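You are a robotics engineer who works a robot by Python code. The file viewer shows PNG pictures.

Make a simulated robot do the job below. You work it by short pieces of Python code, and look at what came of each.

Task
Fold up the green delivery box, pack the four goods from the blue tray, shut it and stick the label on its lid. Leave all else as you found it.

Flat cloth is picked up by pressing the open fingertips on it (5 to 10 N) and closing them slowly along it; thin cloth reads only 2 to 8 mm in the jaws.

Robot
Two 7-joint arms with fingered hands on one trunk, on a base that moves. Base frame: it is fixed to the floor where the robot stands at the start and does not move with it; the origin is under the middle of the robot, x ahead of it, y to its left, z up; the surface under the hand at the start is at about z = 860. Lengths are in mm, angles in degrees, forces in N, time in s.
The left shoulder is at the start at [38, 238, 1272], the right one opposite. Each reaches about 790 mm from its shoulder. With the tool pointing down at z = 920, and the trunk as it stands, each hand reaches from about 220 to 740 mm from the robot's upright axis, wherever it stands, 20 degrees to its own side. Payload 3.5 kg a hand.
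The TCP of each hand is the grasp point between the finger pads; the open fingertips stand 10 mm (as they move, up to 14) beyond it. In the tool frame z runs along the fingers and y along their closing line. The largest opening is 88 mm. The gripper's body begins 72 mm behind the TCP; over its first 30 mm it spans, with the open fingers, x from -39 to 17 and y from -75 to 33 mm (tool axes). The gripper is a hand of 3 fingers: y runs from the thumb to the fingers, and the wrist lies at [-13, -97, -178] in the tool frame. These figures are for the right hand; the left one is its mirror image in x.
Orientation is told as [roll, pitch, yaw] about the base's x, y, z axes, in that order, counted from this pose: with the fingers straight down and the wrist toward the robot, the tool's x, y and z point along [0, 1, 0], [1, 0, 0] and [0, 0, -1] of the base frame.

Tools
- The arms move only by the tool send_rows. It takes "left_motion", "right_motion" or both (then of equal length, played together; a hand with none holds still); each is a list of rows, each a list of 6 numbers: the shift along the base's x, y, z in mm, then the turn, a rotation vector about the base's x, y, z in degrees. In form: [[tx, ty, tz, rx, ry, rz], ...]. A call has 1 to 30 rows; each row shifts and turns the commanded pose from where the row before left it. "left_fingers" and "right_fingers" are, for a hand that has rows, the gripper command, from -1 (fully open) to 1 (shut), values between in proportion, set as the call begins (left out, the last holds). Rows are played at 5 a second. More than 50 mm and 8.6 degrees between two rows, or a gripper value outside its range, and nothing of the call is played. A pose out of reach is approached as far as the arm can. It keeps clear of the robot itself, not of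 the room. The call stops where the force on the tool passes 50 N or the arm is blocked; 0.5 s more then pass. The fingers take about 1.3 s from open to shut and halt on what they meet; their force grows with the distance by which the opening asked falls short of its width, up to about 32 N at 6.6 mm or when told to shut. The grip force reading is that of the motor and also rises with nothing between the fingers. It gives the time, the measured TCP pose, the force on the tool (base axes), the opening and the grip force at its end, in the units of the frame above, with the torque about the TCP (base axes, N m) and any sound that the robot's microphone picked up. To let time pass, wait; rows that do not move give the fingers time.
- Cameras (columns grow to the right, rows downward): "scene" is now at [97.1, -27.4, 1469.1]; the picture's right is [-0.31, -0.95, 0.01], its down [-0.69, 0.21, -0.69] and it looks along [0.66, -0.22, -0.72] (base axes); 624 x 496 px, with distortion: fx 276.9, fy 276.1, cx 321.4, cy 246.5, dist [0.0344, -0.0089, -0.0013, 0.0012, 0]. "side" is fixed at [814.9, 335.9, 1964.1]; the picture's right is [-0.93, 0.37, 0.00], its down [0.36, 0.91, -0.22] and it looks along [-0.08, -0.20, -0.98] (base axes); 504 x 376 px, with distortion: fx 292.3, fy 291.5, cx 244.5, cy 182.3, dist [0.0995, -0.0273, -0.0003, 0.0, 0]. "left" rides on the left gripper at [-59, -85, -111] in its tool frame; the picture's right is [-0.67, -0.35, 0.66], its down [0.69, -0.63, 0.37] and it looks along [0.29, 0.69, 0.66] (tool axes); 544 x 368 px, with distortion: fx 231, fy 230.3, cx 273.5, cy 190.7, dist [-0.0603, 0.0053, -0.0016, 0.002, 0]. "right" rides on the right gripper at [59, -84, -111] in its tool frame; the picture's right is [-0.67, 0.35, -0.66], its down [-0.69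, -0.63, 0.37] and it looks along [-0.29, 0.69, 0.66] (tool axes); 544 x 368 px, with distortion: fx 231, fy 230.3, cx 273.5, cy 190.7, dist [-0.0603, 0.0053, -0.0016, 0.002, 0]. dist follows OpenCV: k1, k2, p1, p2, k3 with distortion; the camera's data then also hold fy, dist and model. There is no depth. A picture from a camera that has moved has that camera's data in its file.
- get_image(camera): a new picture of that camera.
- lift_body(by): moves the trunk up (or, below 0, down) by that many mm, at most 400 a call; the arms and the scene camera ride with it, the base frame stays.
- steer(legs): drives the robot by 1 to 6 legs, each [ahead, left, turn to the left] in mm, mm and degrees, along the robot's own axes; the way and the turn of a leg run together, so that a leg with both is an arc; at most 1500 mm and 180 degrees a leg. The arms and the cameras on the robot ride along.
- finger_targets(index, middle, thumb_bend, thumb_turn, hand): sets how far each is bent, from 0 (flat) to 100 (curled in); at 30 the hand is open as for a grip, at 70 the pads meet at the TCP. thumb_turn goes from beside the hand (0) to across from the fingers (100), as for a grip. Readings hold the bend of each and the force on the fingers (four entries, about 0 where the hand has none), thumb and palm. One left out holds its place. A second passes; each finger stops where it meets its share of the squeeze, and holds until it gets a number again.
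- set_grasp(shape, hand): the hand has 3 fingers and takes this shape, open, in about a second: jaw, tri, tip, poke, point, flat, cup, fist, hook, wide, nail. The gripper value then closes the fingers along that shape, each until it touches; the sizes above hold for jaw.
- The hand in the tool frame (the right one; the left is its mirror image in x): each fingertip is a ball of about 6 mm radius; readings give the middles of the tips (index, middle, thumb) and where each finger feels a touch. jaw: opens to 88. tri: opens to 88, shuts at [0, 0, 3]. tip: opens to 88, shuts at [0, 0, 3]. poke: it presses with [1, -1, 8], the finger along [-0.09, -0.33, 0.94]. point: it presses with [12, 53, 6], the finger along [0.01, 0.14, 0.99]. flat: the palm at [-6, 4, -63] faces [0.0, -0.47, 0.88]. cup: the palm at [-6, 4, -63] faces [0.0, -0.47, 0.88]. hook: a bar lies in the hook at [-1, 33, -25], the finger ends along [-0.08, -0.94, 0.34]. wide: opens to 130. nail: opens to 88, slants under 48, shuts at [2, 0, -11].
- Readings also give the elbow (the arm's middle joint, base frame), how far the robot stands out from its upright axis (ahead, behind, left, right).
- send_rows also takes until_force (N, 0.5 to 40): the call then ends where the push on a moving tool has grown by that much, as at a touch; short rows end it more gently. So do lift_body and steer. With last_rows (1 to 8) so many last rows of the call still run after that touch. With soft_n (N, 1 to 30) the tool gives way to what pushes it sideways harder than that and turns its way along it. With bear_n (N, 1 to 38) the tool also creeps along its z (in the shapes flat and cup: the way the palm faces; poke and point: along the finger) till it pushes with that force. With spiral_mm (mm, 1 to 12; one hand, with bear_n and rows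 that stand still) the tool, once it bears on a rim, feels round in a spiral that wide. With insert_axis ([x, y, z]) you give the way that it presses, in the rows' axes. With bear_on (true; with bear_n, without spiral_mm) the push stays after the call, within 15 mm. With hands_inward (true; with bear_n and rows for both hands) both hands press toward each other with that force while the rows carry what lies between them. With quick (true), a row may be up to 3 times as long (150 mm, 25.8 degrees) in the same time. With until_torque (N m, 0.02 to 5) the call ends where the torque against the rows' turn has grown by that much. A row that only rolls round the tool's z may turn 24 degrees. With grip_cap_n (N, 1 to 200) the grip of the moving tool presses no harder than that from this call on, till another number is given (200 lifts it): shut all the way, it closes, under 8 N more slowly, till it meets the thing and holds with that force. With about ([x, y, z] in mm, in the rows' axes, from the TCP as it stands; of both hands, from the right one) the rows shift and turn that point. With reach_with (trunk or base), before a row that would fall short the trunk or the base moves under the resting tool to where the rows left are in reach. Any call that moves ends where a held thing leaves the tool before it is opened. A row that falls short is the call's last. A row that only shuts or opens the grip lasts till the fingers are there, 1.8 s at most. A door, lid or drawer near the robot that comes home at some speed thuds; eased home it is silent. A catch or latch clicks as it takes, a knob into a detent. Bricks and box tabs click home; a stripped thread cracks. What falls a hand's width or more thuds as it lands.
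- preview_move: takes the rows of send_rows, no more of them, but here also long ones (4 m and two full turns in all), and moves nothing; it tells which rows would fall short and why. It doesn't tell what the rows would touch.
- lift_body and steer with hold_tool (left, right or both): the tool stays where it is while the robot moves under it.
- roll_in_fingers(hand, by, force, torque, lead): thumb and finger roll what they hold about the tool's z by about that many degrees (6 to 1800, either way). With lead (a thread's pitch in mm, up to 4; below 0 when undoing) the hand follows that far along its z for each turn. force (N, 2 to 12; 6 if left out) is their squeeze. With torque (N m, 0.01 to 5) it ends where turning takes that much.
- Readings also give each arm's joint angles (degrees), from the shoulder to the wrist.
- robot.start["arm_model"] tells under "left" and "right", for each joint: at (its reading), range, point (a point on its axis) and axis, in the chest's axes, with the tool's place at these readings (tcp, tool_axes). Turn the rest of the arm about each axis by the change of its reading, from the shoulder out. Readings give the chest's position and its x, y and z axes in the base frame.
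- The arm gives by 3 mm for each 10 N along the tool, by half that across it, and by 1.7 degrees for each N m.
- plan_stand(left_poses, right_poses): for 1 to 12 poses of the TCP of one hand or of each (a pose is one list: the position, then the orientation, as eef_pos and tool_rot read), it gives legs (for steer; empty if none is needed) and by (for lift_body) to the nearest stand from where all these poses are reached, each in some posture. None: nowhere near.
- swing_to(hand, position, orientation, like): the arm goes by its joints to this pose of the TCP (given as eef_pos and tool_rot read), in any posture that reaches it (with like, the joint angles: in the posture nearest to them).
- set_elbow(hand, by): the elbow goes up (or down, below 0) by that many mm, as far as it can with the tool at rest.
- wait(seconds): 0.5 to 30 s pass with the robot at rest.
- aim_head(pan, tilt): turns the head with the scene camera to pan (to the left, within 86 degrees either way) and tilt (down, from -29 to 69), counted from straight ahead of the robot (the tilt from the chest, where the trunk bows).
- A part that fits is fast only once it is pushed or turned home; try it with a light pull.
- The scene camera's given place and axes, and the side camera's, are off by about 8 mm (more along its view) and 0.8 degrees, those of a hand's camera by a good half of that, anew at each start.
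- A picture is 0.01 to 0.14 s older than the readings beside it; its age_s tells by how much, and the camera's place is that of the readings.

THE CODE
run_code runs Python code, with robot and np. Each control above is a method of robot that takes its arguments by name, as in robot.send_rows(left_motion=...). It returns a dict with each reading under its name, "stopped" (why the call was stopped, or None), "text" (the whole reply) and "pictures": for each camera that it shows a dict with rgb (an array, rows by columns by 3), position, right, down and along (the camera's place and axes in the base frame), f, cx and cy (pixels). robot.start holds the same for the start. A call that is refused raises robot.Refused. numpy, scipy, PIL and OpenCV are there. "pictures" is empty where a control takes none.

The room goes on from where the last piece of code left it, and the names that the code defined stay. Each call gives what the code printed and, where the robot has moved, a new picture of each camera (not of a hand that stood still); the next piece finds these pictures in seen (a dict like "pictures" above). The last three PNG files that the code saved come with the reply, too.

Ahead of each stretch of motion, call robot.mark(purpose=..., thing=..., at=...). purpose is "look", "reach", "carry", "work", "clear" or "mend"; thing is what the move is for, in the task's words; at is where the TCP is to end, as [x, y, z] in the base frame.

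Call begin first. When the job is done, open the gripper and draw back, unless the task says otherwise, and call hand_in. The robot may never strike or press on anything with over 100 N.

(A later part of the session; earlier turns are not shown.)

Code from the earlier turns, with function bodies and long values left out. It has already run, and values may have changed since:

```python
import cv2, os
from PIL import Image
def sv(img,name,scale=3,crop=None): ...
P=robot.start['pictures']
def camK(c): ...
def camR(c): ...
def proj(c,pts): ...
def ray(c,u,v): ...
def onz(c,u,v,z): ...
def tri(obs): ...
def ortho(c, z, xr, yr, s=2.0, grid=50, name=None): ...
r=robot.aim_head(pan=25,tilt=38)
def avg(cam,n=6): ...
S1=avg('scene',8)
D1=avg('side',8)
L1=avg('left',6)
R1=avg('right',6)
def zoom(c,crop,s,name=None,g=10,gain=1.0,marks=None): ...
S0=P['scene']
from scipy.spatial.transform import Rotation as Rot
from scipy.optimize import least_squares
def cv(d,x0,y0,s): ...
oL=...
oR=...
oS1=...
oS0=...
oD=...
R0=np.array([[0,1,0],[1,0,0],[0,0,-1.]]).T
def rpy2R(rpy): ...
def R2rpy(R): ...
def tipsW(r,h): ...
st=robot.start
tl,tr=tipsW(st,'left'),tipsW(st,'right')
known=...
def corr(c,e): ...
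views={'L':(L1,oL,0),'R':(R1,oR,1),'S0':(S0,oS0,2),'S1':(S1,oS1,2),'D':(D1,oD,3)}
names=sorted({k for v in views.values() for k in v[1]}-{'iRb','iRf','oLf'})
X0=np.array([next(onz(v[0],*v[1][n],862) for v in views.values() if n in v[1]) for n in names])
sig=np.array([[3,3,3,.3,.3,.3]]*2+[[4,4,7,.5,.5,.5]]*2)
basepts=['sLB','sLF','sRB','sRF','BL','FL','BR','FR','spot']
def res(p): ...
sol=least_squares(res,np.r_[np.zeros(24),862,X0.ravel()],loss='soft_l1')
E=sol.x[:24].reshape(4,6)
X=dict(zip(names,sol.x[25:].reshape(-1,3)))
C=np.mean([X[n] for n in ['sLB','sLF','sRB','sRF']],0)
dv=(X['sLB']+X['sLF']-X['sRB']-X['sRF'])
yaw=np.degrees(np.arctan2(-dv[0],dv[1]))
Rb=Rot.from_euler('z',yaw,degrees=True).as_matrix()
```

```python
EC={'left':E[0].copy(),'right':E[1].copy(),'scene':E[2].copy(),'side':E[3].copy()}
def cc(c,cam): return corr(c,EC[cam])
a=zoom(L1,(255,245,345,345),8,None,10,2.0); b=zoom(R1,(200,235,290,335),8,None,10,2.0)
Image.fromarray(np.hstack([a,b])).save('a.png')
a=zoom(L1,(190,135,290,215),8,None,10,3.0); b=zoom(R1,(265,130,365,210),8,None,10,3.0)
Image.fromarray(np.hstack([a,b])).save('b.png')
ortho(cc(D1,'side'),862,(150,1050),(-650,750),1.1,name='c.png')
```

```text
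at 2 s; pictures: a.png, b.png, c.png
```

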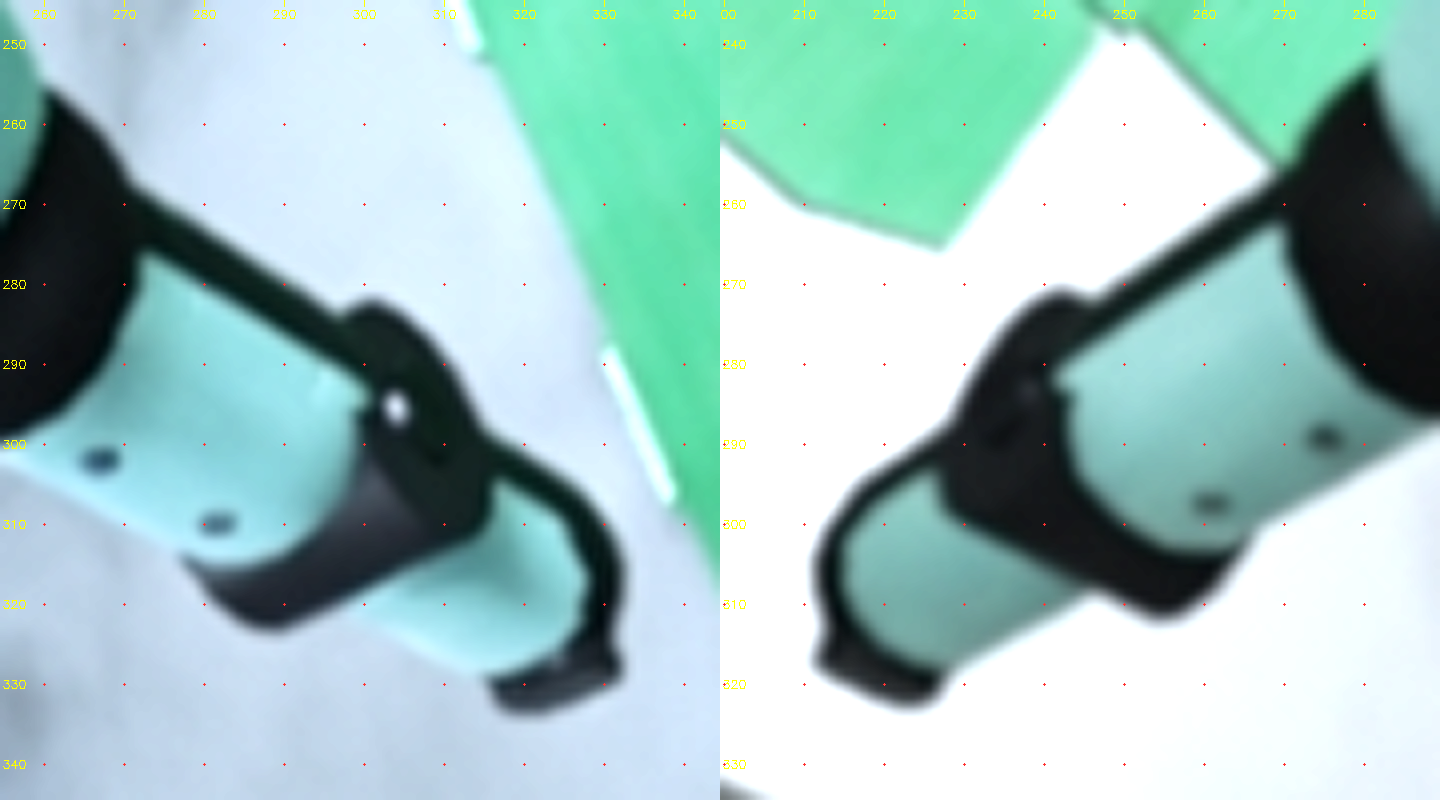

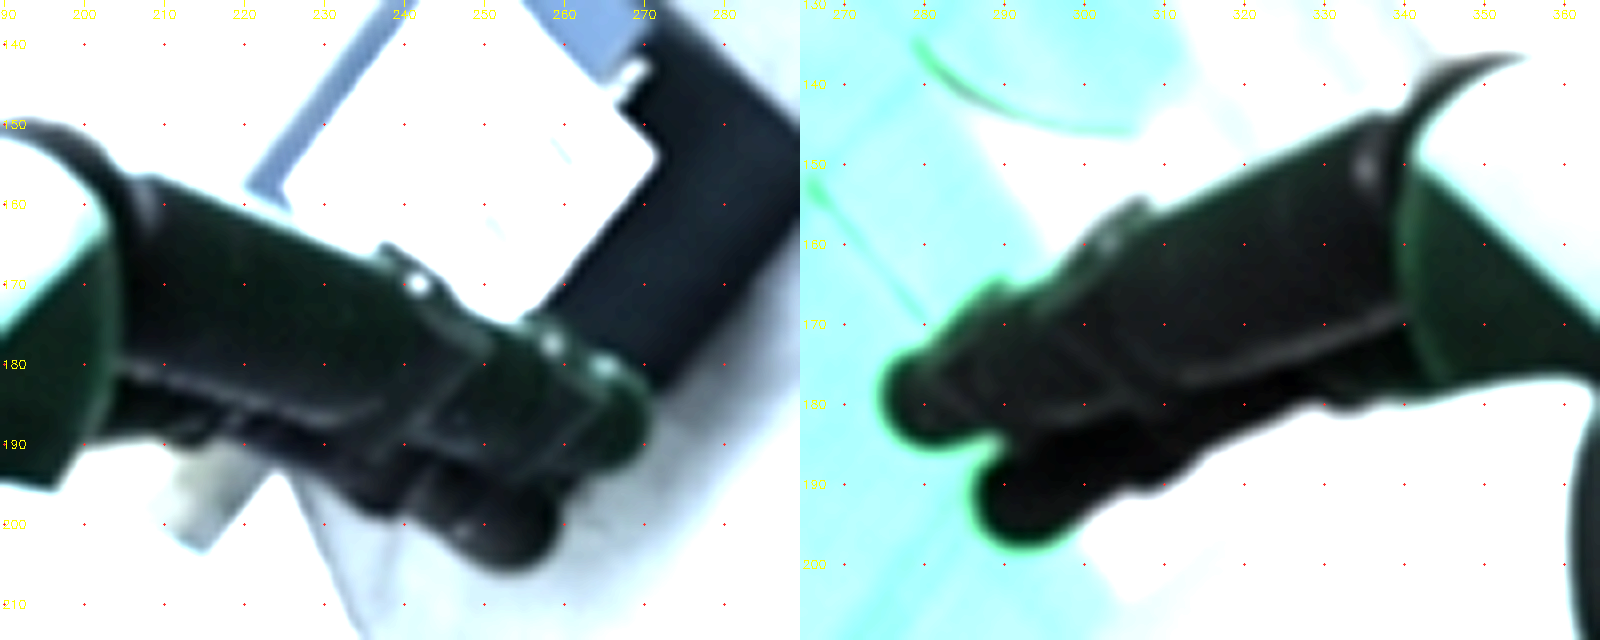

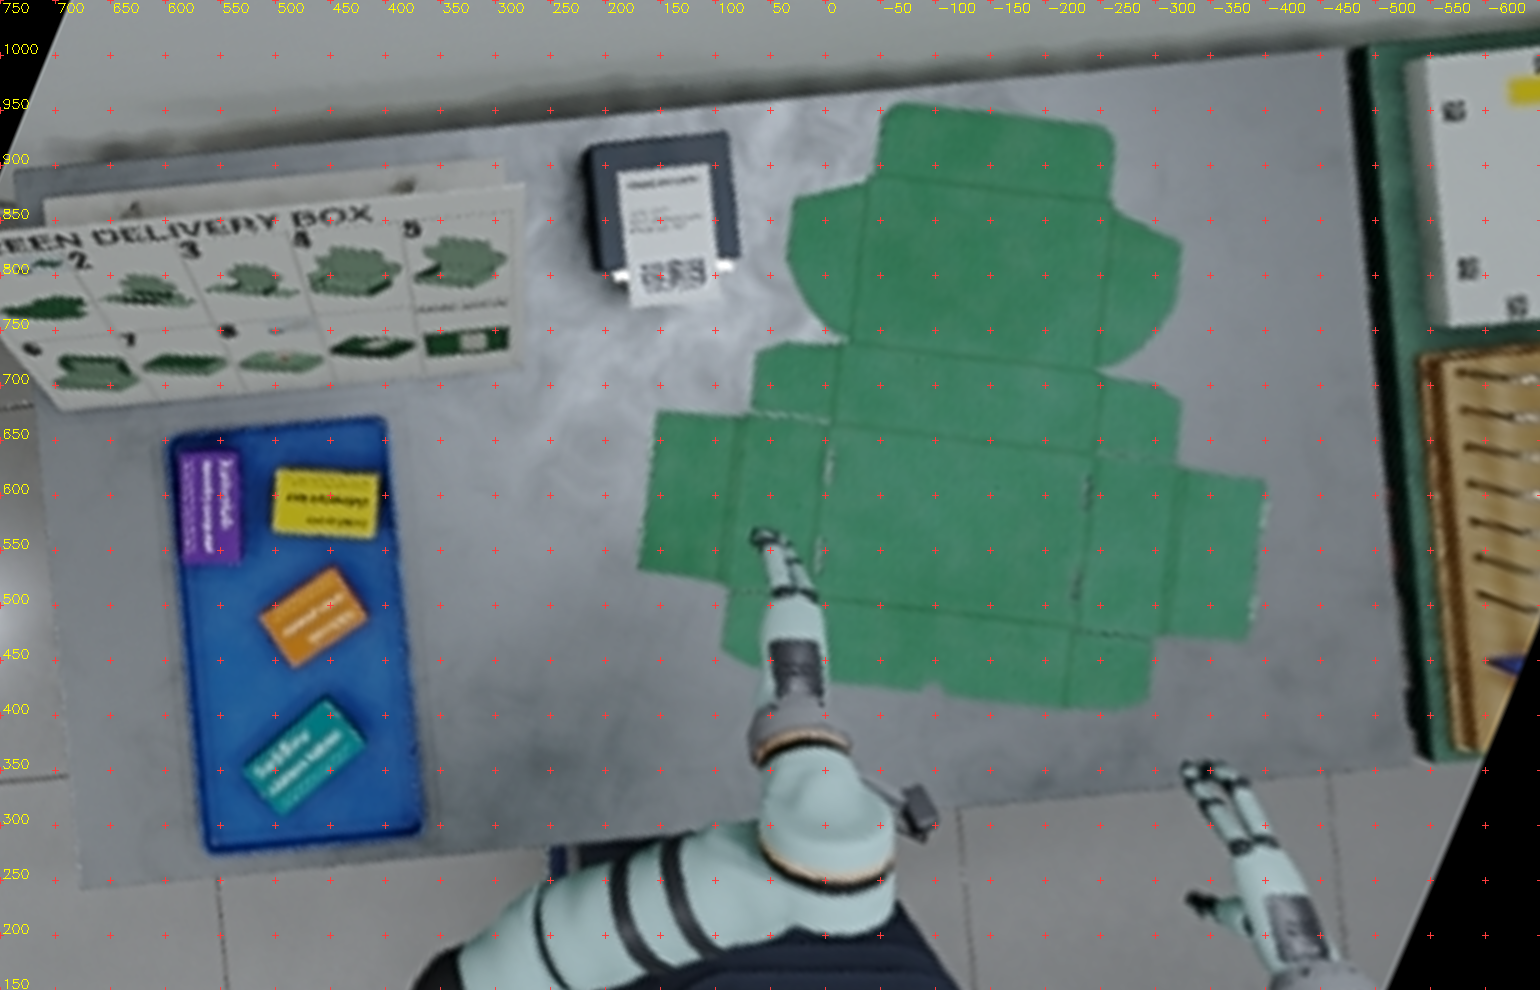

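```python
from scipy.spatial.transform import Slerp
last=r
def ori(yaw=0,fwd=0,roll=0):
    # fwd>0: fingers point away from the wrist side; roll about the level closing line
    return (Rot.from_euler('z',yaw,degrees=True)*Rot.from_euler('x',roll,degrees=True)*Rot.from_euler('y',-fwd,degrees=True)).as_matrix()@R0
def cur(h): return np.array(last[h+'_eef_pos'],float), rpy2R(last[h+'_tool_rot'])
def rows_of(poses):
    out=[]
    for (p0,Ra),(p1,Rb_) in zip(poses[:-1],poses[1:]):
        out.append([float(x) for x in np.r_[p1-p0,Rot.from_matrix(Rb_@Ra.T).as_rotvec(degrees=True)]])
    return out
def prev(h,ways,show=True):
    ps=[cur(h)]+[(np.array(p,float),R) for p,R in ways]
    o=robot.preview_move(**{h+'_motion':rows_of(ps)})
    if show: print(o['text'])
    return o
def PL(p,R): return [float(x) for x in np.r_[p,R2rpy(R)]]
Cb=np.array([445,-25,865.])
hookR=ori(0,20); hookP=Cb+[295,-145,3]-hookR@np.array([0,20,-10])
prev('right',[(hookP,hookR)])
print(robot.plan_stand(right_poses=[PL(hookP,hookR)])['text'])
print(robot.plan_stand(left_poses=[PL([785,135,925],ori(5,60))])['text'])
prev('right',[([290,-100,880],ori(10,30))])
prev('right',[(Cb+[0,-285,10],ori(90,25))])
prev('left',[(Cb+[0,285,10],ori(-90,25))])
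```

```text
right hand would fall short: row 1 (row 1: the arm is stretched; short by 19.0 mm and 1.0 degrees; the last pose is in reach with the trunk moved by -100.0 mm; with reach_with the robot looks for a place from which the rows are in reach)
right fingertips at the last pose, as now bent (base frame): [[770.0, -165.0, 869.0], [771.0, -179.0, 868.0], [677.0, -170.0, 835.0]]
legs: []
by: -300.0
legs: []
by: -300.0
every row is in reach
right fingertips at the last pose, as now bent (base frame): [[331.0, -88.0, 905.0], [334.0, -101.0, 904.0], [247.0, -108.0, 856.0]]
every row is in reach
right fingertips at the last pose, as now bent (base frame): [[439.0, -265.0, 896.0], [453.0, -264.0, 895.0], [444.0, -355.0, 855.0]]
every row is in reach
left fingertips at the last pose, as now bent (base frame): [[439.0, 213.0, 895.0], [453.0, 212.0, 895.0], [444.0, 304.0, 854.0]]
at 2 s; pictures: scene, side
```

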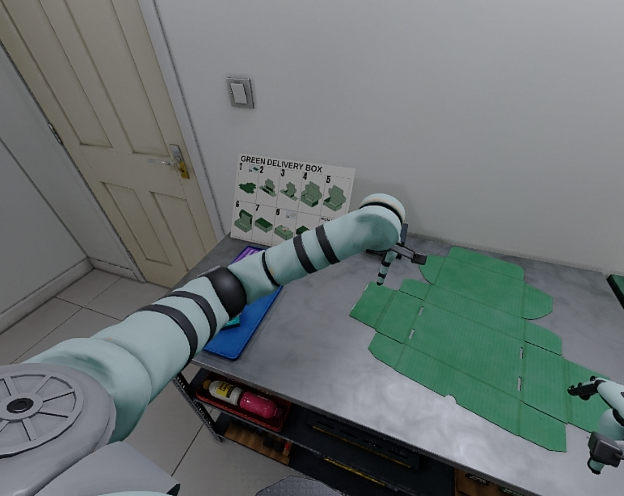

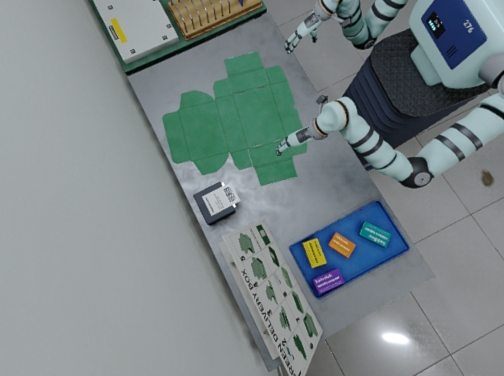

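```python
def brief(r,hs=('left','right')):
    print('t',r.get('clock'),'stopped:',r['stopped'])
    for h in hs:
        print(h,'pos',r[h+'_eef_pos'],'rot',r[h+'_tool_rot'],'F',r[h+'_ft_force'],'T',r[h+'_torque'],'w',r[h+'_gripper_width'],'gf',r[h+'_gripper_force'],r[h+'_shape'])
        print('   bend',r[h+'_bend'],'ff',r[h+'_finger forces'],'tips',r[h+'_fingertips'],'\n   tipsW',np.round(tipsW(r,h),1).tolist(),'elbow',r[h+'_elbow'],'q',r[h+'_joint angles'])
    known_=('clock','left_','right_','trunk','robot x','stands','chest','head','at ')
    for ln in r['text'].split('\n'):
        if not ln.startswith(known_) or 'touch' in ln or 'mean' in ln: print('  >',ln)
robot.mark(purpose="reach",thing="green delivery box",at=[555,100,942])
last=robot.lift_body(by=-110)
last=robot.aim_head(pan=-3,tilt=48)
print(last['text'])
```

```text
clock: 4.7
left_eef_pos: [555.5, 98.9, 942.2]
left_tool_rot: [-0.1, 0.2, 0.0]
left_ft_force: [0.2, 0.5, 0.6]
left_torque: [0.0, 0.02, 0.02]
left_gripper_width: 87.4
left_gripper_force: 0.1
left_shape: jaw
left_bend: [30.0, 30.0, 30.0, 97.0]
left_finger forces: [0.1, 0.0, 0.0, 0.1, 0.1, 0.1]
left_fingertips: [[-4.5, 49.1, 1.8], [8.7, 49.5, 2.7], [0.0, -50.0, 0.8]]
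left_joint angles: [54.7, 26.2, -30.2, 103.1, 65.6, -123.0, 89.9]
left_elbow: [308.0, 312.6, 988.1]
right_eef_pos: [377.5, -233.0, 907.0]
right_tool_rot: [0.2, 2.2, -0.1]
right_ft_force: [0.3, 0.3, -0.2]
right_torque: [-0.02, -0.01, -0.01]
right_gripper_width: 87.7
right_gripper_force: 0.1
right_shape: jaw
right_bend: [30.0, 30.0, 30.0, 97.0]
right_finger forces: [0.0, 0.0, 0.1, 0.1, 0.0, 0.0]
right_fingertips: [[4.5, 48.9, 2.4], [-8.3, 50.2, 3.3], [0.0, -50.2, 0.7]]
right_joint angles: [14.6, 14.9, 0.0, 144.2, 75.8, -152.8, 80.0]
right_elbow: [122.6, -313.4, 863.0]
trunk travel left (down, up): [-230.0, 225.0]
robot x, y, heading: [-0.6, -1.3, 0.0]
stands out: [619.0, 230.0, 384.0, 370.0]
chest position: [13.0, -0.2, 1154.0]
chest axes: [[0.9907, 0.0, -0.1359], [0.0, 1.0, 0.0002], [0.1359, -0.0002, 0.9907]]
head pan, tilt: [-3.0, 48.1]
at 5 s; pictures: scene, right, left, side
```

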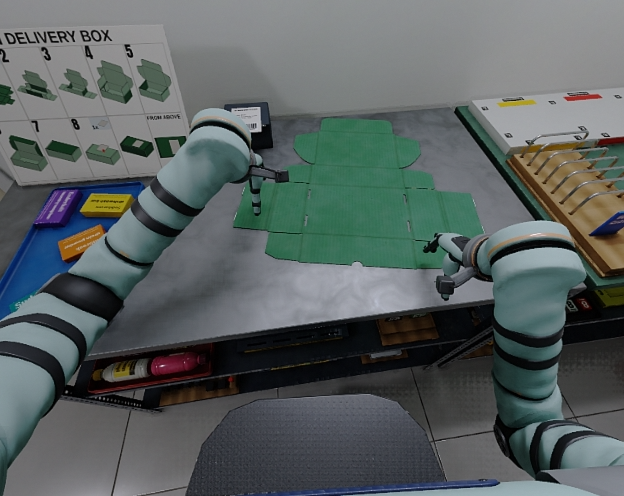

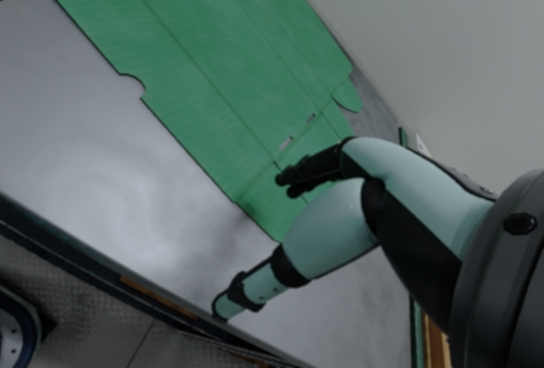

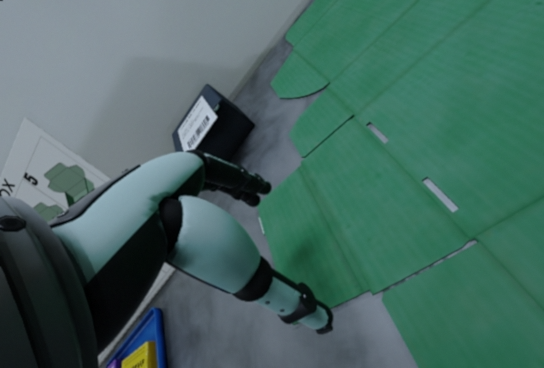

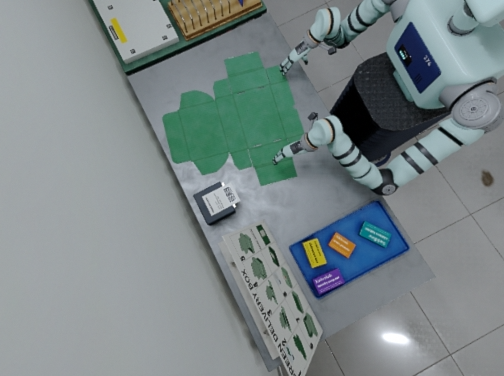

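```python
def interp(ways,step=30,ang=7,n=None,ease=True):
    # ways: list of (p,R); corners rounded by resampling along a smoothed polyline
    ps=np.array([w[0] for w in ways],float); Rs=Rot.from_matrix(np.array([w[1] for w in ways]))
    d=[max(np.linalg.norm(ps[i+1]-ps[i])/step,np.degrees((Rs[i+1]*Rs[i].inv()).magnitude())/ang,1e-3) for i in range(len(ways)-1)]
    s=np.r_[0,np.cumsum(d)]
    N=n or max(1,int(np.ceil(s[-1]*(1.15 if ease else 1))))
    t=np.linspace(0,1,N+1)
    if ease and N>=4: t=t-0.12*np.sin(2*np.pi*t)/(2*np.pi)
    t=np.clip(t*s[-1],0,s[-1]); sl=Slerp(s,Rs)
    return [(np.array([np.interp(x,s,ps[:,k]) for k in range(3)]),sl(x).as_matrix()) for x in t]
def go(L=None,R=None,lf=None,rf=None,step=35,ang=7,hold=0,show=True,ease=True,**kw):
    global last
    W={}
    if L is not None: W['left']=[cur('left')]+[(np.array(p,float),q) for p,q in L]
    if R is not None: W['right']=[cur('right')]+[(np.array(p,float),q) for p,q in R]
    N=max(len(interp(w,step,ang,ease=ease))-1 for w in W.values())
    rows={h:rows_of(interp(w,step,ang,N,ease))+[[0.]*6]*hold for h,w in W.items()}
    n=N+hold; k=int(np.ceil(n/30)); m=int(np.ceil(n/k))
    for i in range(0,n,m):
        a={h+'_motion':rows[h][i:i+m] for h in rows}
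        if i==0:
            if lf is not None: a['left_fingers']=lf
            if rf is not None: a['right_fingers']=rf
        last=robot.send_rows(**a,**kw)
        if last['stopped']: break
    if show: brief(last,tuple(W))
    return last
def plane(c,o,ex,ey,xr,yr,s=6,grid=10,name=None,gain=1.5,marks=None):
    W=int((xr[1]-xr[0])*s); H=int((yr[1]-yr[0])*s)
    A,B=np.meshgrid(xr[0]+(np.arange(W)+.5)/s,yr[1]-(np.arange(H)+.5)/s)
    pts=np.array(o)+A.reshape(-1,1)*np.array(ex)+B.reshape(-1,1)*np.array(ey)
    uv=proj(c,pts).astype(np.float32)
    im=cv2.remap(np.ascontiguousarray(c['rgb']),uv[:,0].reshape(H,W),uv[:,1].reshape(H,W),cv2.INTER_CUBIC)
    im=np.clip(im*float(gain),0,255).astype(np.uint8)
    for a in range(int(np.ceil(xr[0]/grid))*grid,int(xr[1])+1,grid):
        cv2.putText(im,str(a),(int((a-xr[0])*s)-8,12),0,0.4,(255,255,0),1)
        for b in range(int(np.ceil(yr[0]/grid))*grid,int(yr[1])+1,grid):
            cv2.circle(im,(int((a-xr[0])*s),int((yr[1]-b)*s)),1,(255,50,50),-1)
    for b in range(int(np.ceil(yr[0]/grid))*grid,int(yr[1])+1,grid): cv2.putText(im,str(b),(2,int((yr[1]-b)*s)+4),0,0.4,(255,255,0),1)
    if marks is not None:
        for a,b,rad in marks: cv2.circle(im,(int((a-xr[0])*s),int((yr[1]-b)*s)),int(rad*s),(255,0,255),1)
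    if name: Image.fromarray(im).save(name)
    return im
def pic(cam,n=3): return cc(avg(cam,n),cam)
def profile(h,name=None,c=None):
    c=c or pic(h); p,R=cur(h); t=last[h+'_fingertips']
    return plane(c,p,R[:,1],-R[:,2],(-80,90),(-25,100),6,10,name,2.0,[(x[1],-x[2],6) for x in t])
BC=np.array([C[0],C[1],863.]); BY=yaw
def bw(u,v,w=0): return BC+Rot.from_euler('z',BY,degrees=True).as_matrix()@np.array([u,v,w],float)
def wb(p): return (np.array(p)-BC)@Rot.from_euler('z',BY,degrees=True).as_matrix()
jawprof=profile('right')
robot.mark(purpose="reach",thing="front wall of the green delivery box",at=[415,-150,900])
last=robot.set_grasp(shape='nail',hand='right')
brief(last,('right',))
prev('left',[(bw(20,65,30),ori(BY-50))])
prev('right',[(bw(-160,-50,35),ori(BY,12))])
Image.fromarray(jawprof).save('a.png')
```

```text
t 5.6 stopped: None
right pos [377.5, -233.0, 906.9] rot [0.2, 2.2, -0.1] F [-0.3, 0.3, 0.1] T [-0.02, 0.0, 0.02] w 86.0 gf 0.1 nail
   bend [31.0, 90.0, 33.0, 97.0] ff [0.1, 0.0, 0.0, 0.1, 0.0, 0.1] tips [[-0.5, 48.2, 2.4], [-6.8, -2.4, -36.0], [0.0, -50.2, 0.7]] 
   tipsW [[425.6, -233.6, 902.6], [376.5, -239.9, 942.9], [327.3, -232.9, 908.1]] elbow [122.6, -313.4, 863.0] q [14.6, 14.9, 0.0, 144.2, 75.8, -152.8, 79.9]
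every row is in reach
left fingertips at the last pose, as now bent (base frame): [[621.0, -96.0, 893.0], [633.0, -89.0, 892.0], [571.0, -11.0, 893.0]]
every row is in reach
right fingertips at the last pose, as now bent (base frame): [[453.0, -151.0, 908.0], [395.0, -151.0, 935.0], [357.0, -140.0, 889.0]]
at 6 s; pictures: scene, side, a.png
```

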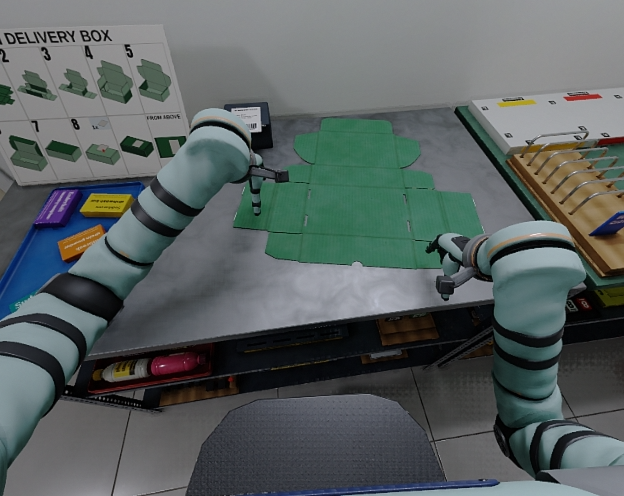

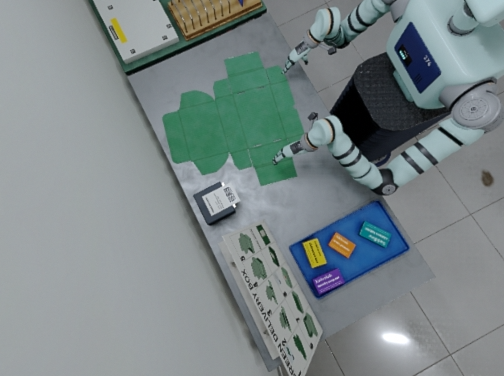

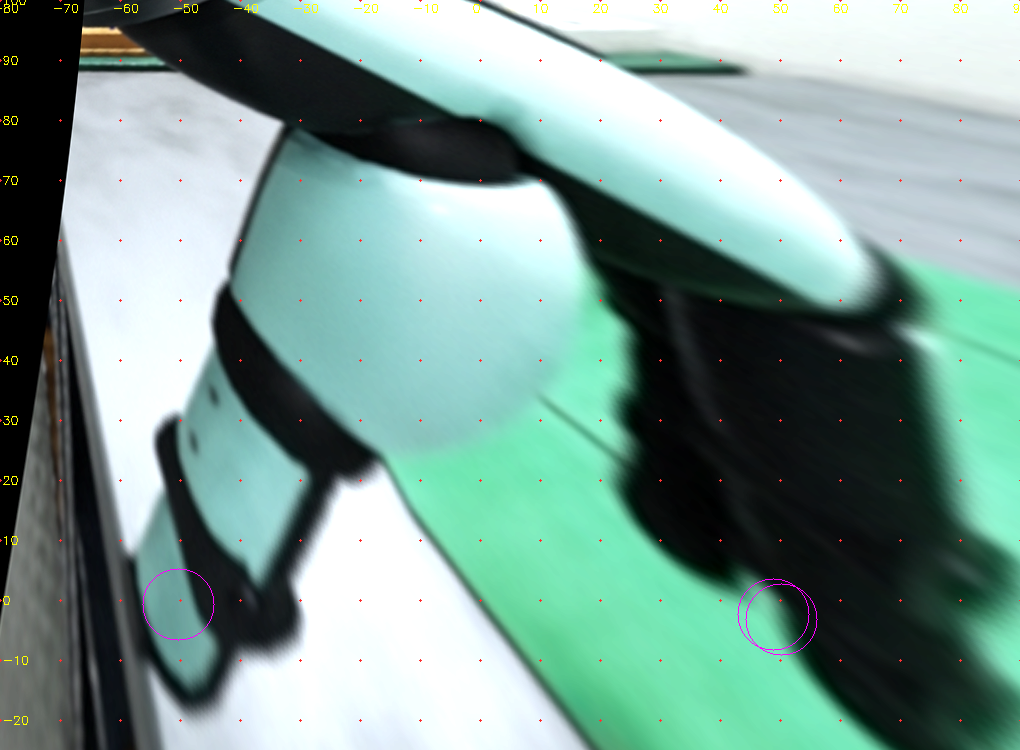

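```python
robot.mark(purpose="reach",thing="front wall of the green delivery box",at=list(bw(-160,-50,25)))
go(L=[(bw(20,65,24),ori(BY-50))],R=[(bw(-160,-50,28),ori(BY,12))],rf=0.15,hold=1)
c=pic('right'); zoom(c,(150,100,400,360),5,'a.png',20,1.6,marks=proj(c,tipsW(last,'right')))
```

```text
t 8.9 stopped: None
left pos [598.5, -50.9, 888.3] rot [0.0, -0.2, -56.4] F [0.0, -0.5, 0.0] T [0.03, 0.03, -0.01] w 87.4 gf 0.2 jaw
   bend [30.0, 30.0, 30.0, 97.0] ff [0.0, 0.0, 0.1, 0.0, 0.0, 0.1] tips [[-4.5, 49.1, 1.8], [8.7, 49.5, 2.7], [0.0, -50.0, 0.8]] 
   tipsW [[621.9, -94.3, 886.7], [633.1, -87.3, 885.8], [570.8, -9.3, 887.3]] elbow [339.6, 221.2, 1018.4] q [67.6, 12.6, -36.4, 63.8, 74.9, -79.2, 11.1]
right pos [406.5, -145.8, 892.8] rot [-0.1, -11.6, -6.5] F [0.2, 1.1, -0.6] T [0.0, 0.02, -0.02] w 38.3 gf 0.2 nail
   bend [61.0, 93.0, 40.0, 100.0] ff [0.1, 0.0, 0.0, 0.1, 0.1, 0.0] tips [[1.0, 24.5, -10.2], [-7.7, -3.4, -39.4], [0.6, -24.8, -11.9]] 
   tipsW [[428.4, -147.3, 907.7], [394.5, -152.1, 930.7], [380.1, -142.2, 899.5]] elbow [126.3, -307.3, 862.4] q [16.2, 16.1, -28.1, 139.8, 30.5, -126.7, 81.6]
  > left joints allow a turn about the tool's z of: [40.0, -100.0]
  > right joints allow a turn about the tool's z of: [40.0, -330.0]
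at 9 s; pictures: scene, right, left, side, a.png
```

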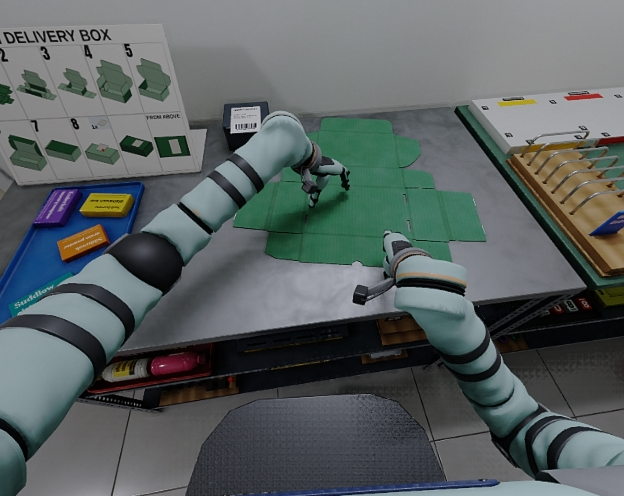

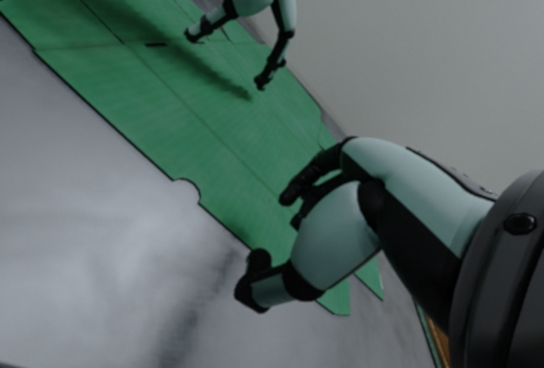

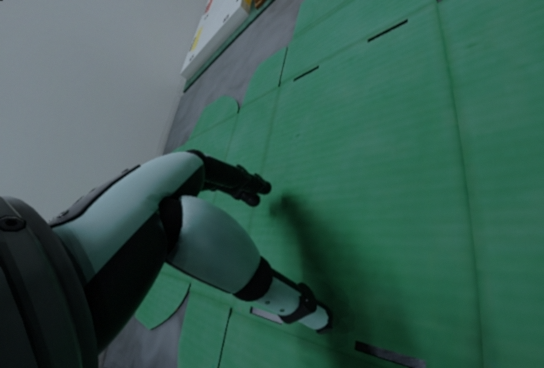

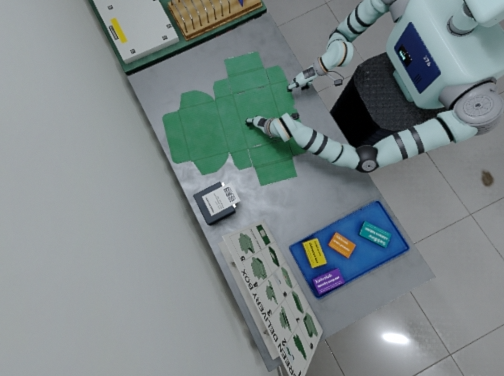

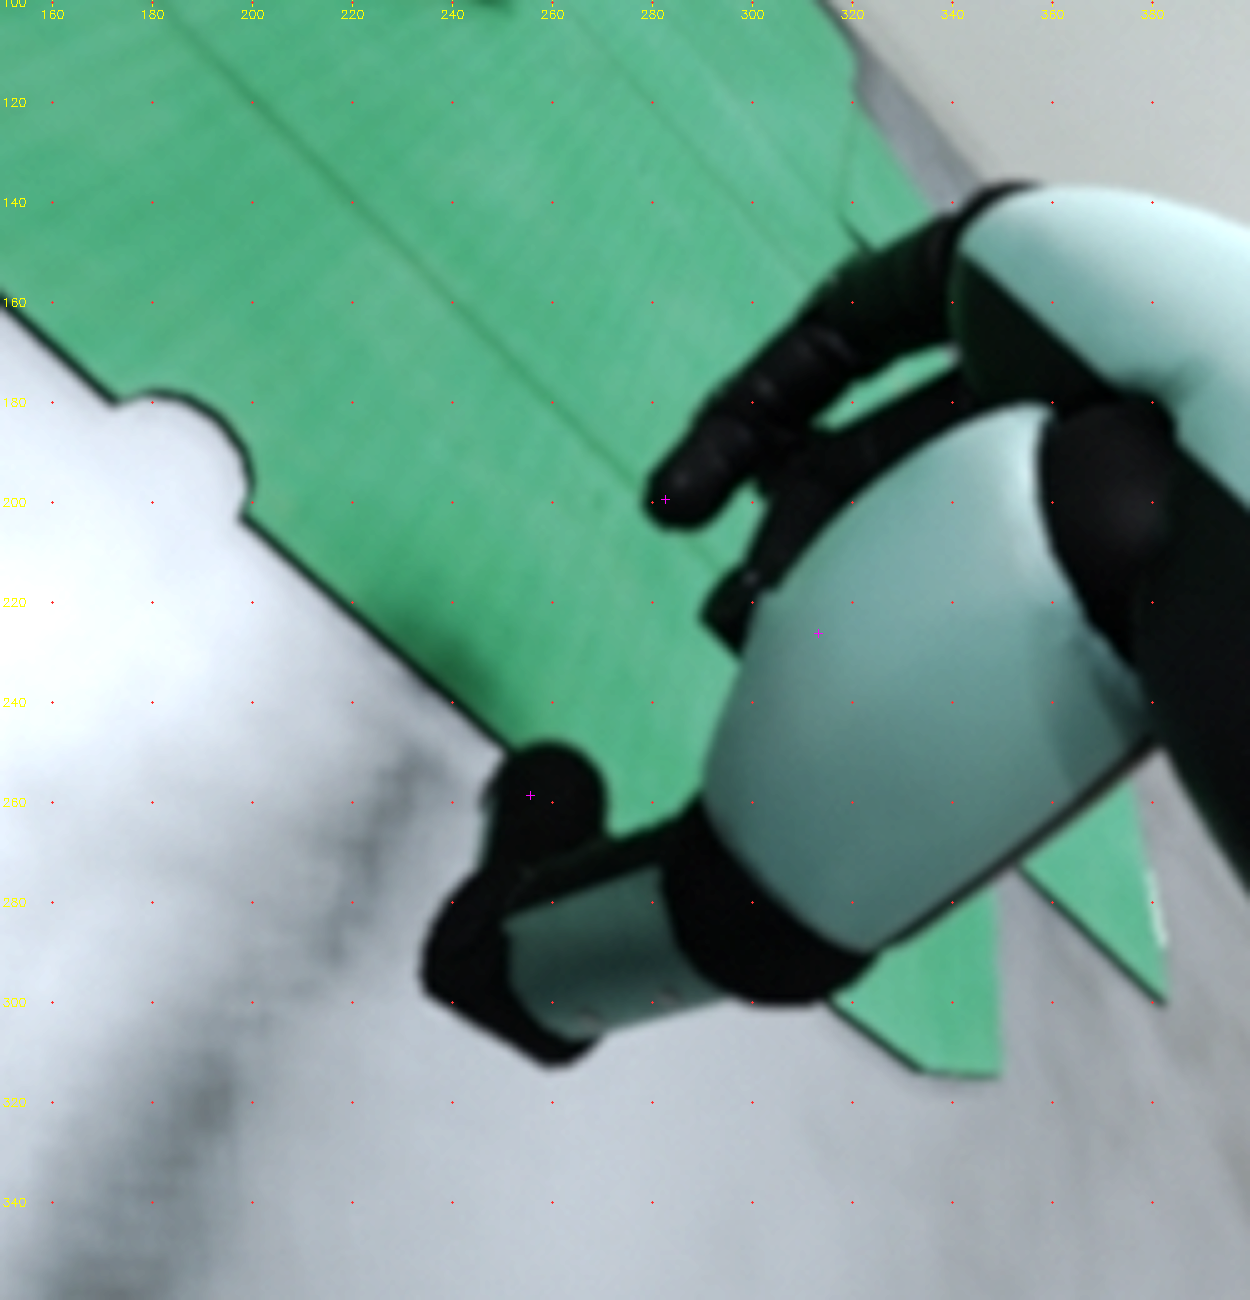

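```python
def onplane(c,u,v,o,n):
    r=ray(c,u,v); p=np.array(c['position']); return p+r*((np.array(o)-p)@n)/(r@n)
p,R=cur('right')
for uv in [(258.5,259),(253,291),(304,283)]:
    print(uv,(onplane(c,*uv,p,R[:,0])-p)@R)
RV1=avg('right',3); LV1=avg('left',3); SV1=avg('scene',3); stV1=last
robot.mark(purpose="work",thing="hold the base of the green delivery box",at=list(bw(20,65,8)))
last=robot.send_rows(left_motion=[[0,0,-4,0,0,0]]*2+[[0,0,-2,0,0,0]]*9,until_force=5)
brief(last,('left',))
```

```text
(258.5, 259) [  0.  -25.1 -14.1]
(253, 291) [ -0.  -44.5 -22.6]
(304, 283) [  0.  -43.6 -53.7]
t 11.2 stopped: stopped in row 9 (left hand): the force on the tool changed by as much as was asked; the commanded pose now lies on the row's line, as far along as the tool got
left pos [598.5, -53.5, 872.6] rot [0.0, -0.6, -56.3] F [-0.3, -0.8, 1.8] T [-0.09, -0.13, 0.0] w 87.3 gf 0.0 jaw
   bend [30.0, 30.0, 30.0, 97.0] ff [0.1, 2.1, 0.1, 0.0, 0.0, 0.1] tips [[-4.5, 49.1, 1.8], [8.7, 49.5, 2.7], [0.0, -50.0, 0.8]] 
   tipsW [[622.0, -96.9, 871.3], [633.2, -89.9, 870.4], [570.8, -11.9, 871.3]] elbow [332.8, 219.1, 1012.4] q [66.5, 11.6, -36.8, 62.0, 73.4, -76.3, 8.8]
  > left_touch: [-, [8.5, 51.2, 8.7], -]
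  > left joints allow a turn about the tool's z of: [30.0, -100.0]
  > stopped in row 9 (left hand): the force on the tool changed by as much as was asked; the commanded pose now lies on the row's line, as far along as the tool got
at 11 s; pictures: scene, left, side
```

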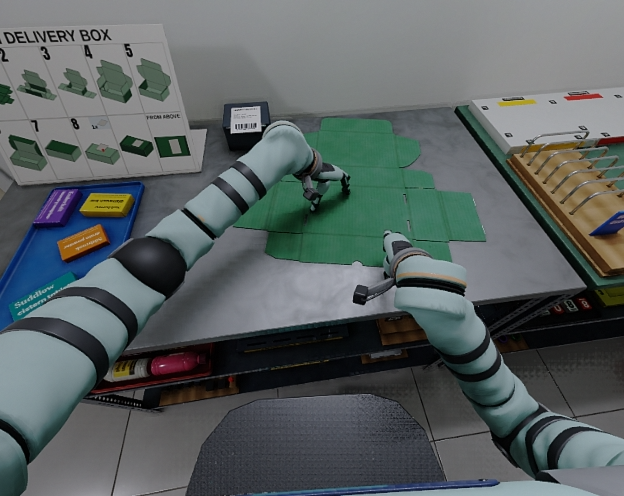

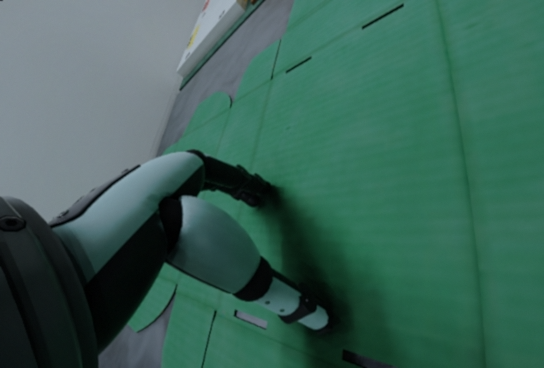

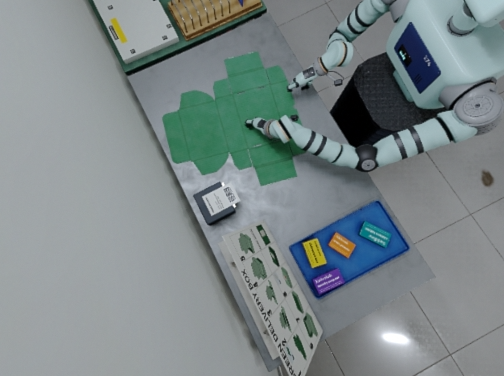

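```python
BC[2]=861.5   # table level
def tipL(h,i): return np.array(last[h+'_fingertips'][i],float)
def at_tip(pw,R,t): return (np.array(pw)-R@t,R)
robot.mark(purpose="reach",thing="front wall of the green delivery box",at=list(bw(-145,-50,0)))
T=tipL('right',2); Rr=ori(BY,10)
pl,Rl=cur('left')
go(L=[(pl+[0,0,-2.2],Rl)],R=[at_tip(bw(-169,-50,15),Rr,T)],step=15,show=False)
last=robot.send_rows(right_motion=[[0,0,-1.5,0,0,0]]*10,until_force=2.5)
brief(last); print(wb(tipsW(last,'right')))
```

```text
t 14.6 stopped: stopped in row 9 (right hand): the force on the tool changed by as much as was asked; the commanded pose now lies on the row's line, as far along as the tool got
left pos [599.6, -52.6, 871.7] rot [0.0, -0.9, -56.3] F [1.6, -0.3, 2.1] T [-0.08, -0.1, -0.02] w 88.0 gf 0.1 jaw
   bend [30.0, 31.0, 30.0, 97.0] ff [0.0, 1.9, 0.1, 0.0, 0.1, 0.0] tips [[-4.5, 49.1, 1.8], [8.5, 48.5, 4.0], [0.0, -50.0, 0.8]] 
   tipsW [[623.1, -96.0, 870.7], [633.6, -88.3, 868.5], [571.9, -11.0, 870.1]] elbow [336.3, 225.7, 1010.8] q [66.2, 11.9, -36.7, 62.7, 73.3, -76.2, 8.9]
right pos [424.3, -148.1, 860.1] rot [-0.1, -10.1, -6.4] F [0.5, -0.5, -0.8] T [0.0, -0.01, -0.03] w 38.3 gf 0.0 nail
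   bend [61.0, 93.0, 40.0, 100.0] ff [0.0, 0.1, 0.1, 0.1, 0.0, 0.0] tips [[1.0, 24.5, -10.2], [-7.7, -3.4, -39.4], [0.6, -24.8, -11.9]] 
   tipsW [[446.6, -149.6, 874.4], [413.3, -154.5, 898.3], [398.0, -144.5, 867.5]] elbow [128.8, -323.7, 867.7] q [16.3, 20.0, -28.8, 133.1, 28.3, -116.9, 80.8]
  > left_touch: [-, [8.6, 51.7, 10.2], -]
  > right joints allow a turn about the tool's z of: [40.0, -330.0]
  > stopped in row 9 (right hand): the force on the tool changed by as much as was asked; the commanded pose now lies on the row's line, as far along as the tool got
[[-121.2  -48.9   12.9]
 [-153.8  -57.6   36.8]
 [-170.   -49.3    6. ]]
at 15 s; pictures: scene, right, side
```

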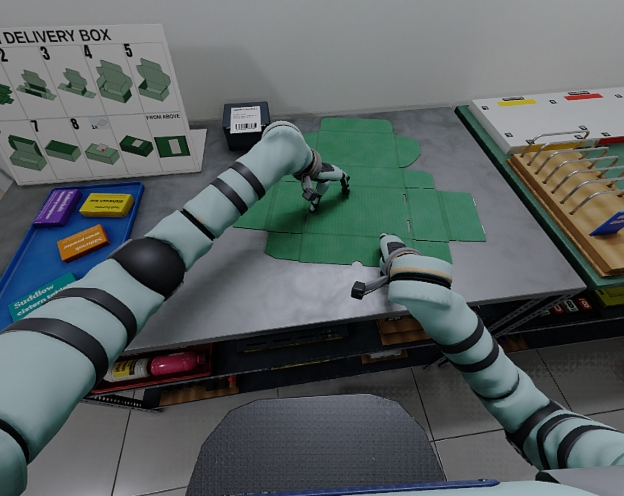

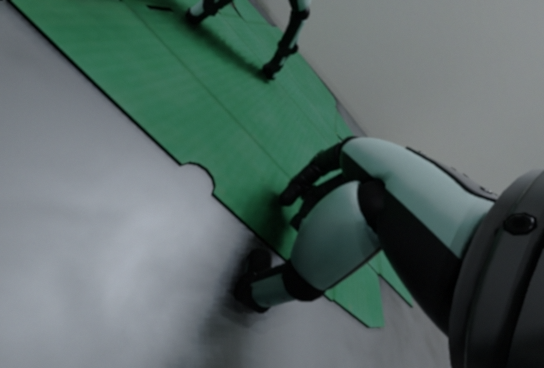

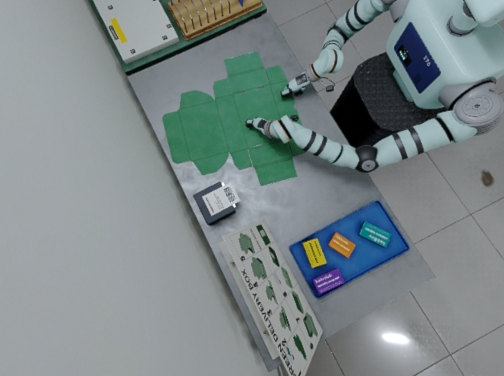

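```python
Z=[0.]*6
robot.mark(purpose="work",thing="hold the base of the green delivery box",at=list(cur('left')[0]))
last=robot.send_rows(left_motion=[Z]*4,bear_n=7,bear_on=True)
brief(last,('left',))
def bdir(u,v,w=0): return Rot.from_euler('z',BY,degrees=True).as_matrix()@np.array([u,v,w],float)
def brow(u,v,w=0): return [float(x) for x in bdir(u,v,w)]+[0.,0.,0.]
robot.mark(purpose="work",thing="fold up the front wall of the green delivery box",at=list(cur('right')[0]+bdir(22,0)))
last=robot.send_rows(right_motion=[Z]*2+[brow(2.2,0)]*10,bear_n=2.5)
brief(last); print(wb(tipsW(last,'right')))
c=pic('right'); zoom(c,(150,100,400,360),5,'a.png',20,1.6,marks=proj(c,tipsW(last,'right')))
```

```text
t 15.6 stopped: None
left pos [597.5, -52.5, 871.8] rot [0.0, -1.2, -56.4] F [-1.5, 0.2, 7.4] T [-0.19, -0.2, -0.01] w 87.4 gf 0.1 jaw
   bend [30.0, 30.0, 30.0, 97.0] ff [0.0, 6.5, 0.1, 0.0, 0.9, 0.0] tips [[-4.5, 49.1, 1.8], [9.4, 50.4, 2.2], [0.0, -50.0, 0.8]] 
   tipsW [[620.9, -95.9, 871.0], [633.2, -89.3, 870.7], [569.8, -10.9, 870.0]] elbow [333.2, 227.5, 1011.2] q [65.9, 11.9, -36.7, 62.7, 73.1, -75.7, 8.4]
  > left_mean force: [-0.77, -0.04, 4.45]
  > left_touch: [-, [8.0, 51.2, 9.1], [-0.1, -49.7, 7.8]]
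  > right_mean force: [-0.11, -0.05, 0.45]
  > left joints allow a turn about the tool's z of: [30.0, -100.0]
t 18.6 stopped: None
left pos [598.0, -52.3, 871.5] rot [0.1, -1.3, -56.3] F [0.8, 0.2, 5.5] T [-0.23, -0.18, 0.0] w 86.0 gf 0.0 jaw
   bend [30.0, 29.0, 5.0, 98.0] ff [0.1, 4.7, 0.0, 0.1, 0.5, 0.0] tips [[-4.5, 49.1, 1.8], [10.7, 52.2, 3.0], [0.0, -50.0, 0.8]] 
   tipsW [[621.5, -95.7, 870.8], [635.9, -89.8, 869.7], [570.3, -10.7, 869.6]] elbow [334.1, 222.0, 1011.8] q [65.9, 11.9, -36.7, 62.5, 72.9, -75.5, 8.4]
right pos [444.1, -151.4, 859.8] rot [-0.1, -10.0, -6.4] F [-2.9, -0.4, 0.5] T [0.02, 0.01, 0.0] w 38.7 gf 0.0 nail
   bend [61.0, 93.0, 40.0, 100.0] ff [0.1, 0.1, 0.0, 0.0, 2.9, 0.1] tips [[1.0, 24.5, -10.2], [-7.7, -3.4, -39.4], [0.9, -26.5, -10.7]] 
   tipsW [[466.4, -152.9, 874.1], [433.1, -157.8, 898.0], [416.4, -147.4, 865.7]] elbow [144.5, -323.4, 871.2] q [19.1, 20.1, -27.1, 129.3, 29.6, -114.8, 79.4]
  > left_touch: [-, [8.6, 54.8, 8.9], [-0.2, -50.2, 6.4]]
  > right_touch: [-, -, [-1.3, -22.4, -5.9]]
  > right joints allow a turn about the tool's z of: [40.0, -320.0]
[[-101.1  -49.9   12.6]
 [-133.6  -58.6   36.5]
 [-151.4  -50.1    4.2]]
at 19 s; pictures: scene, right, side, a.png
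```

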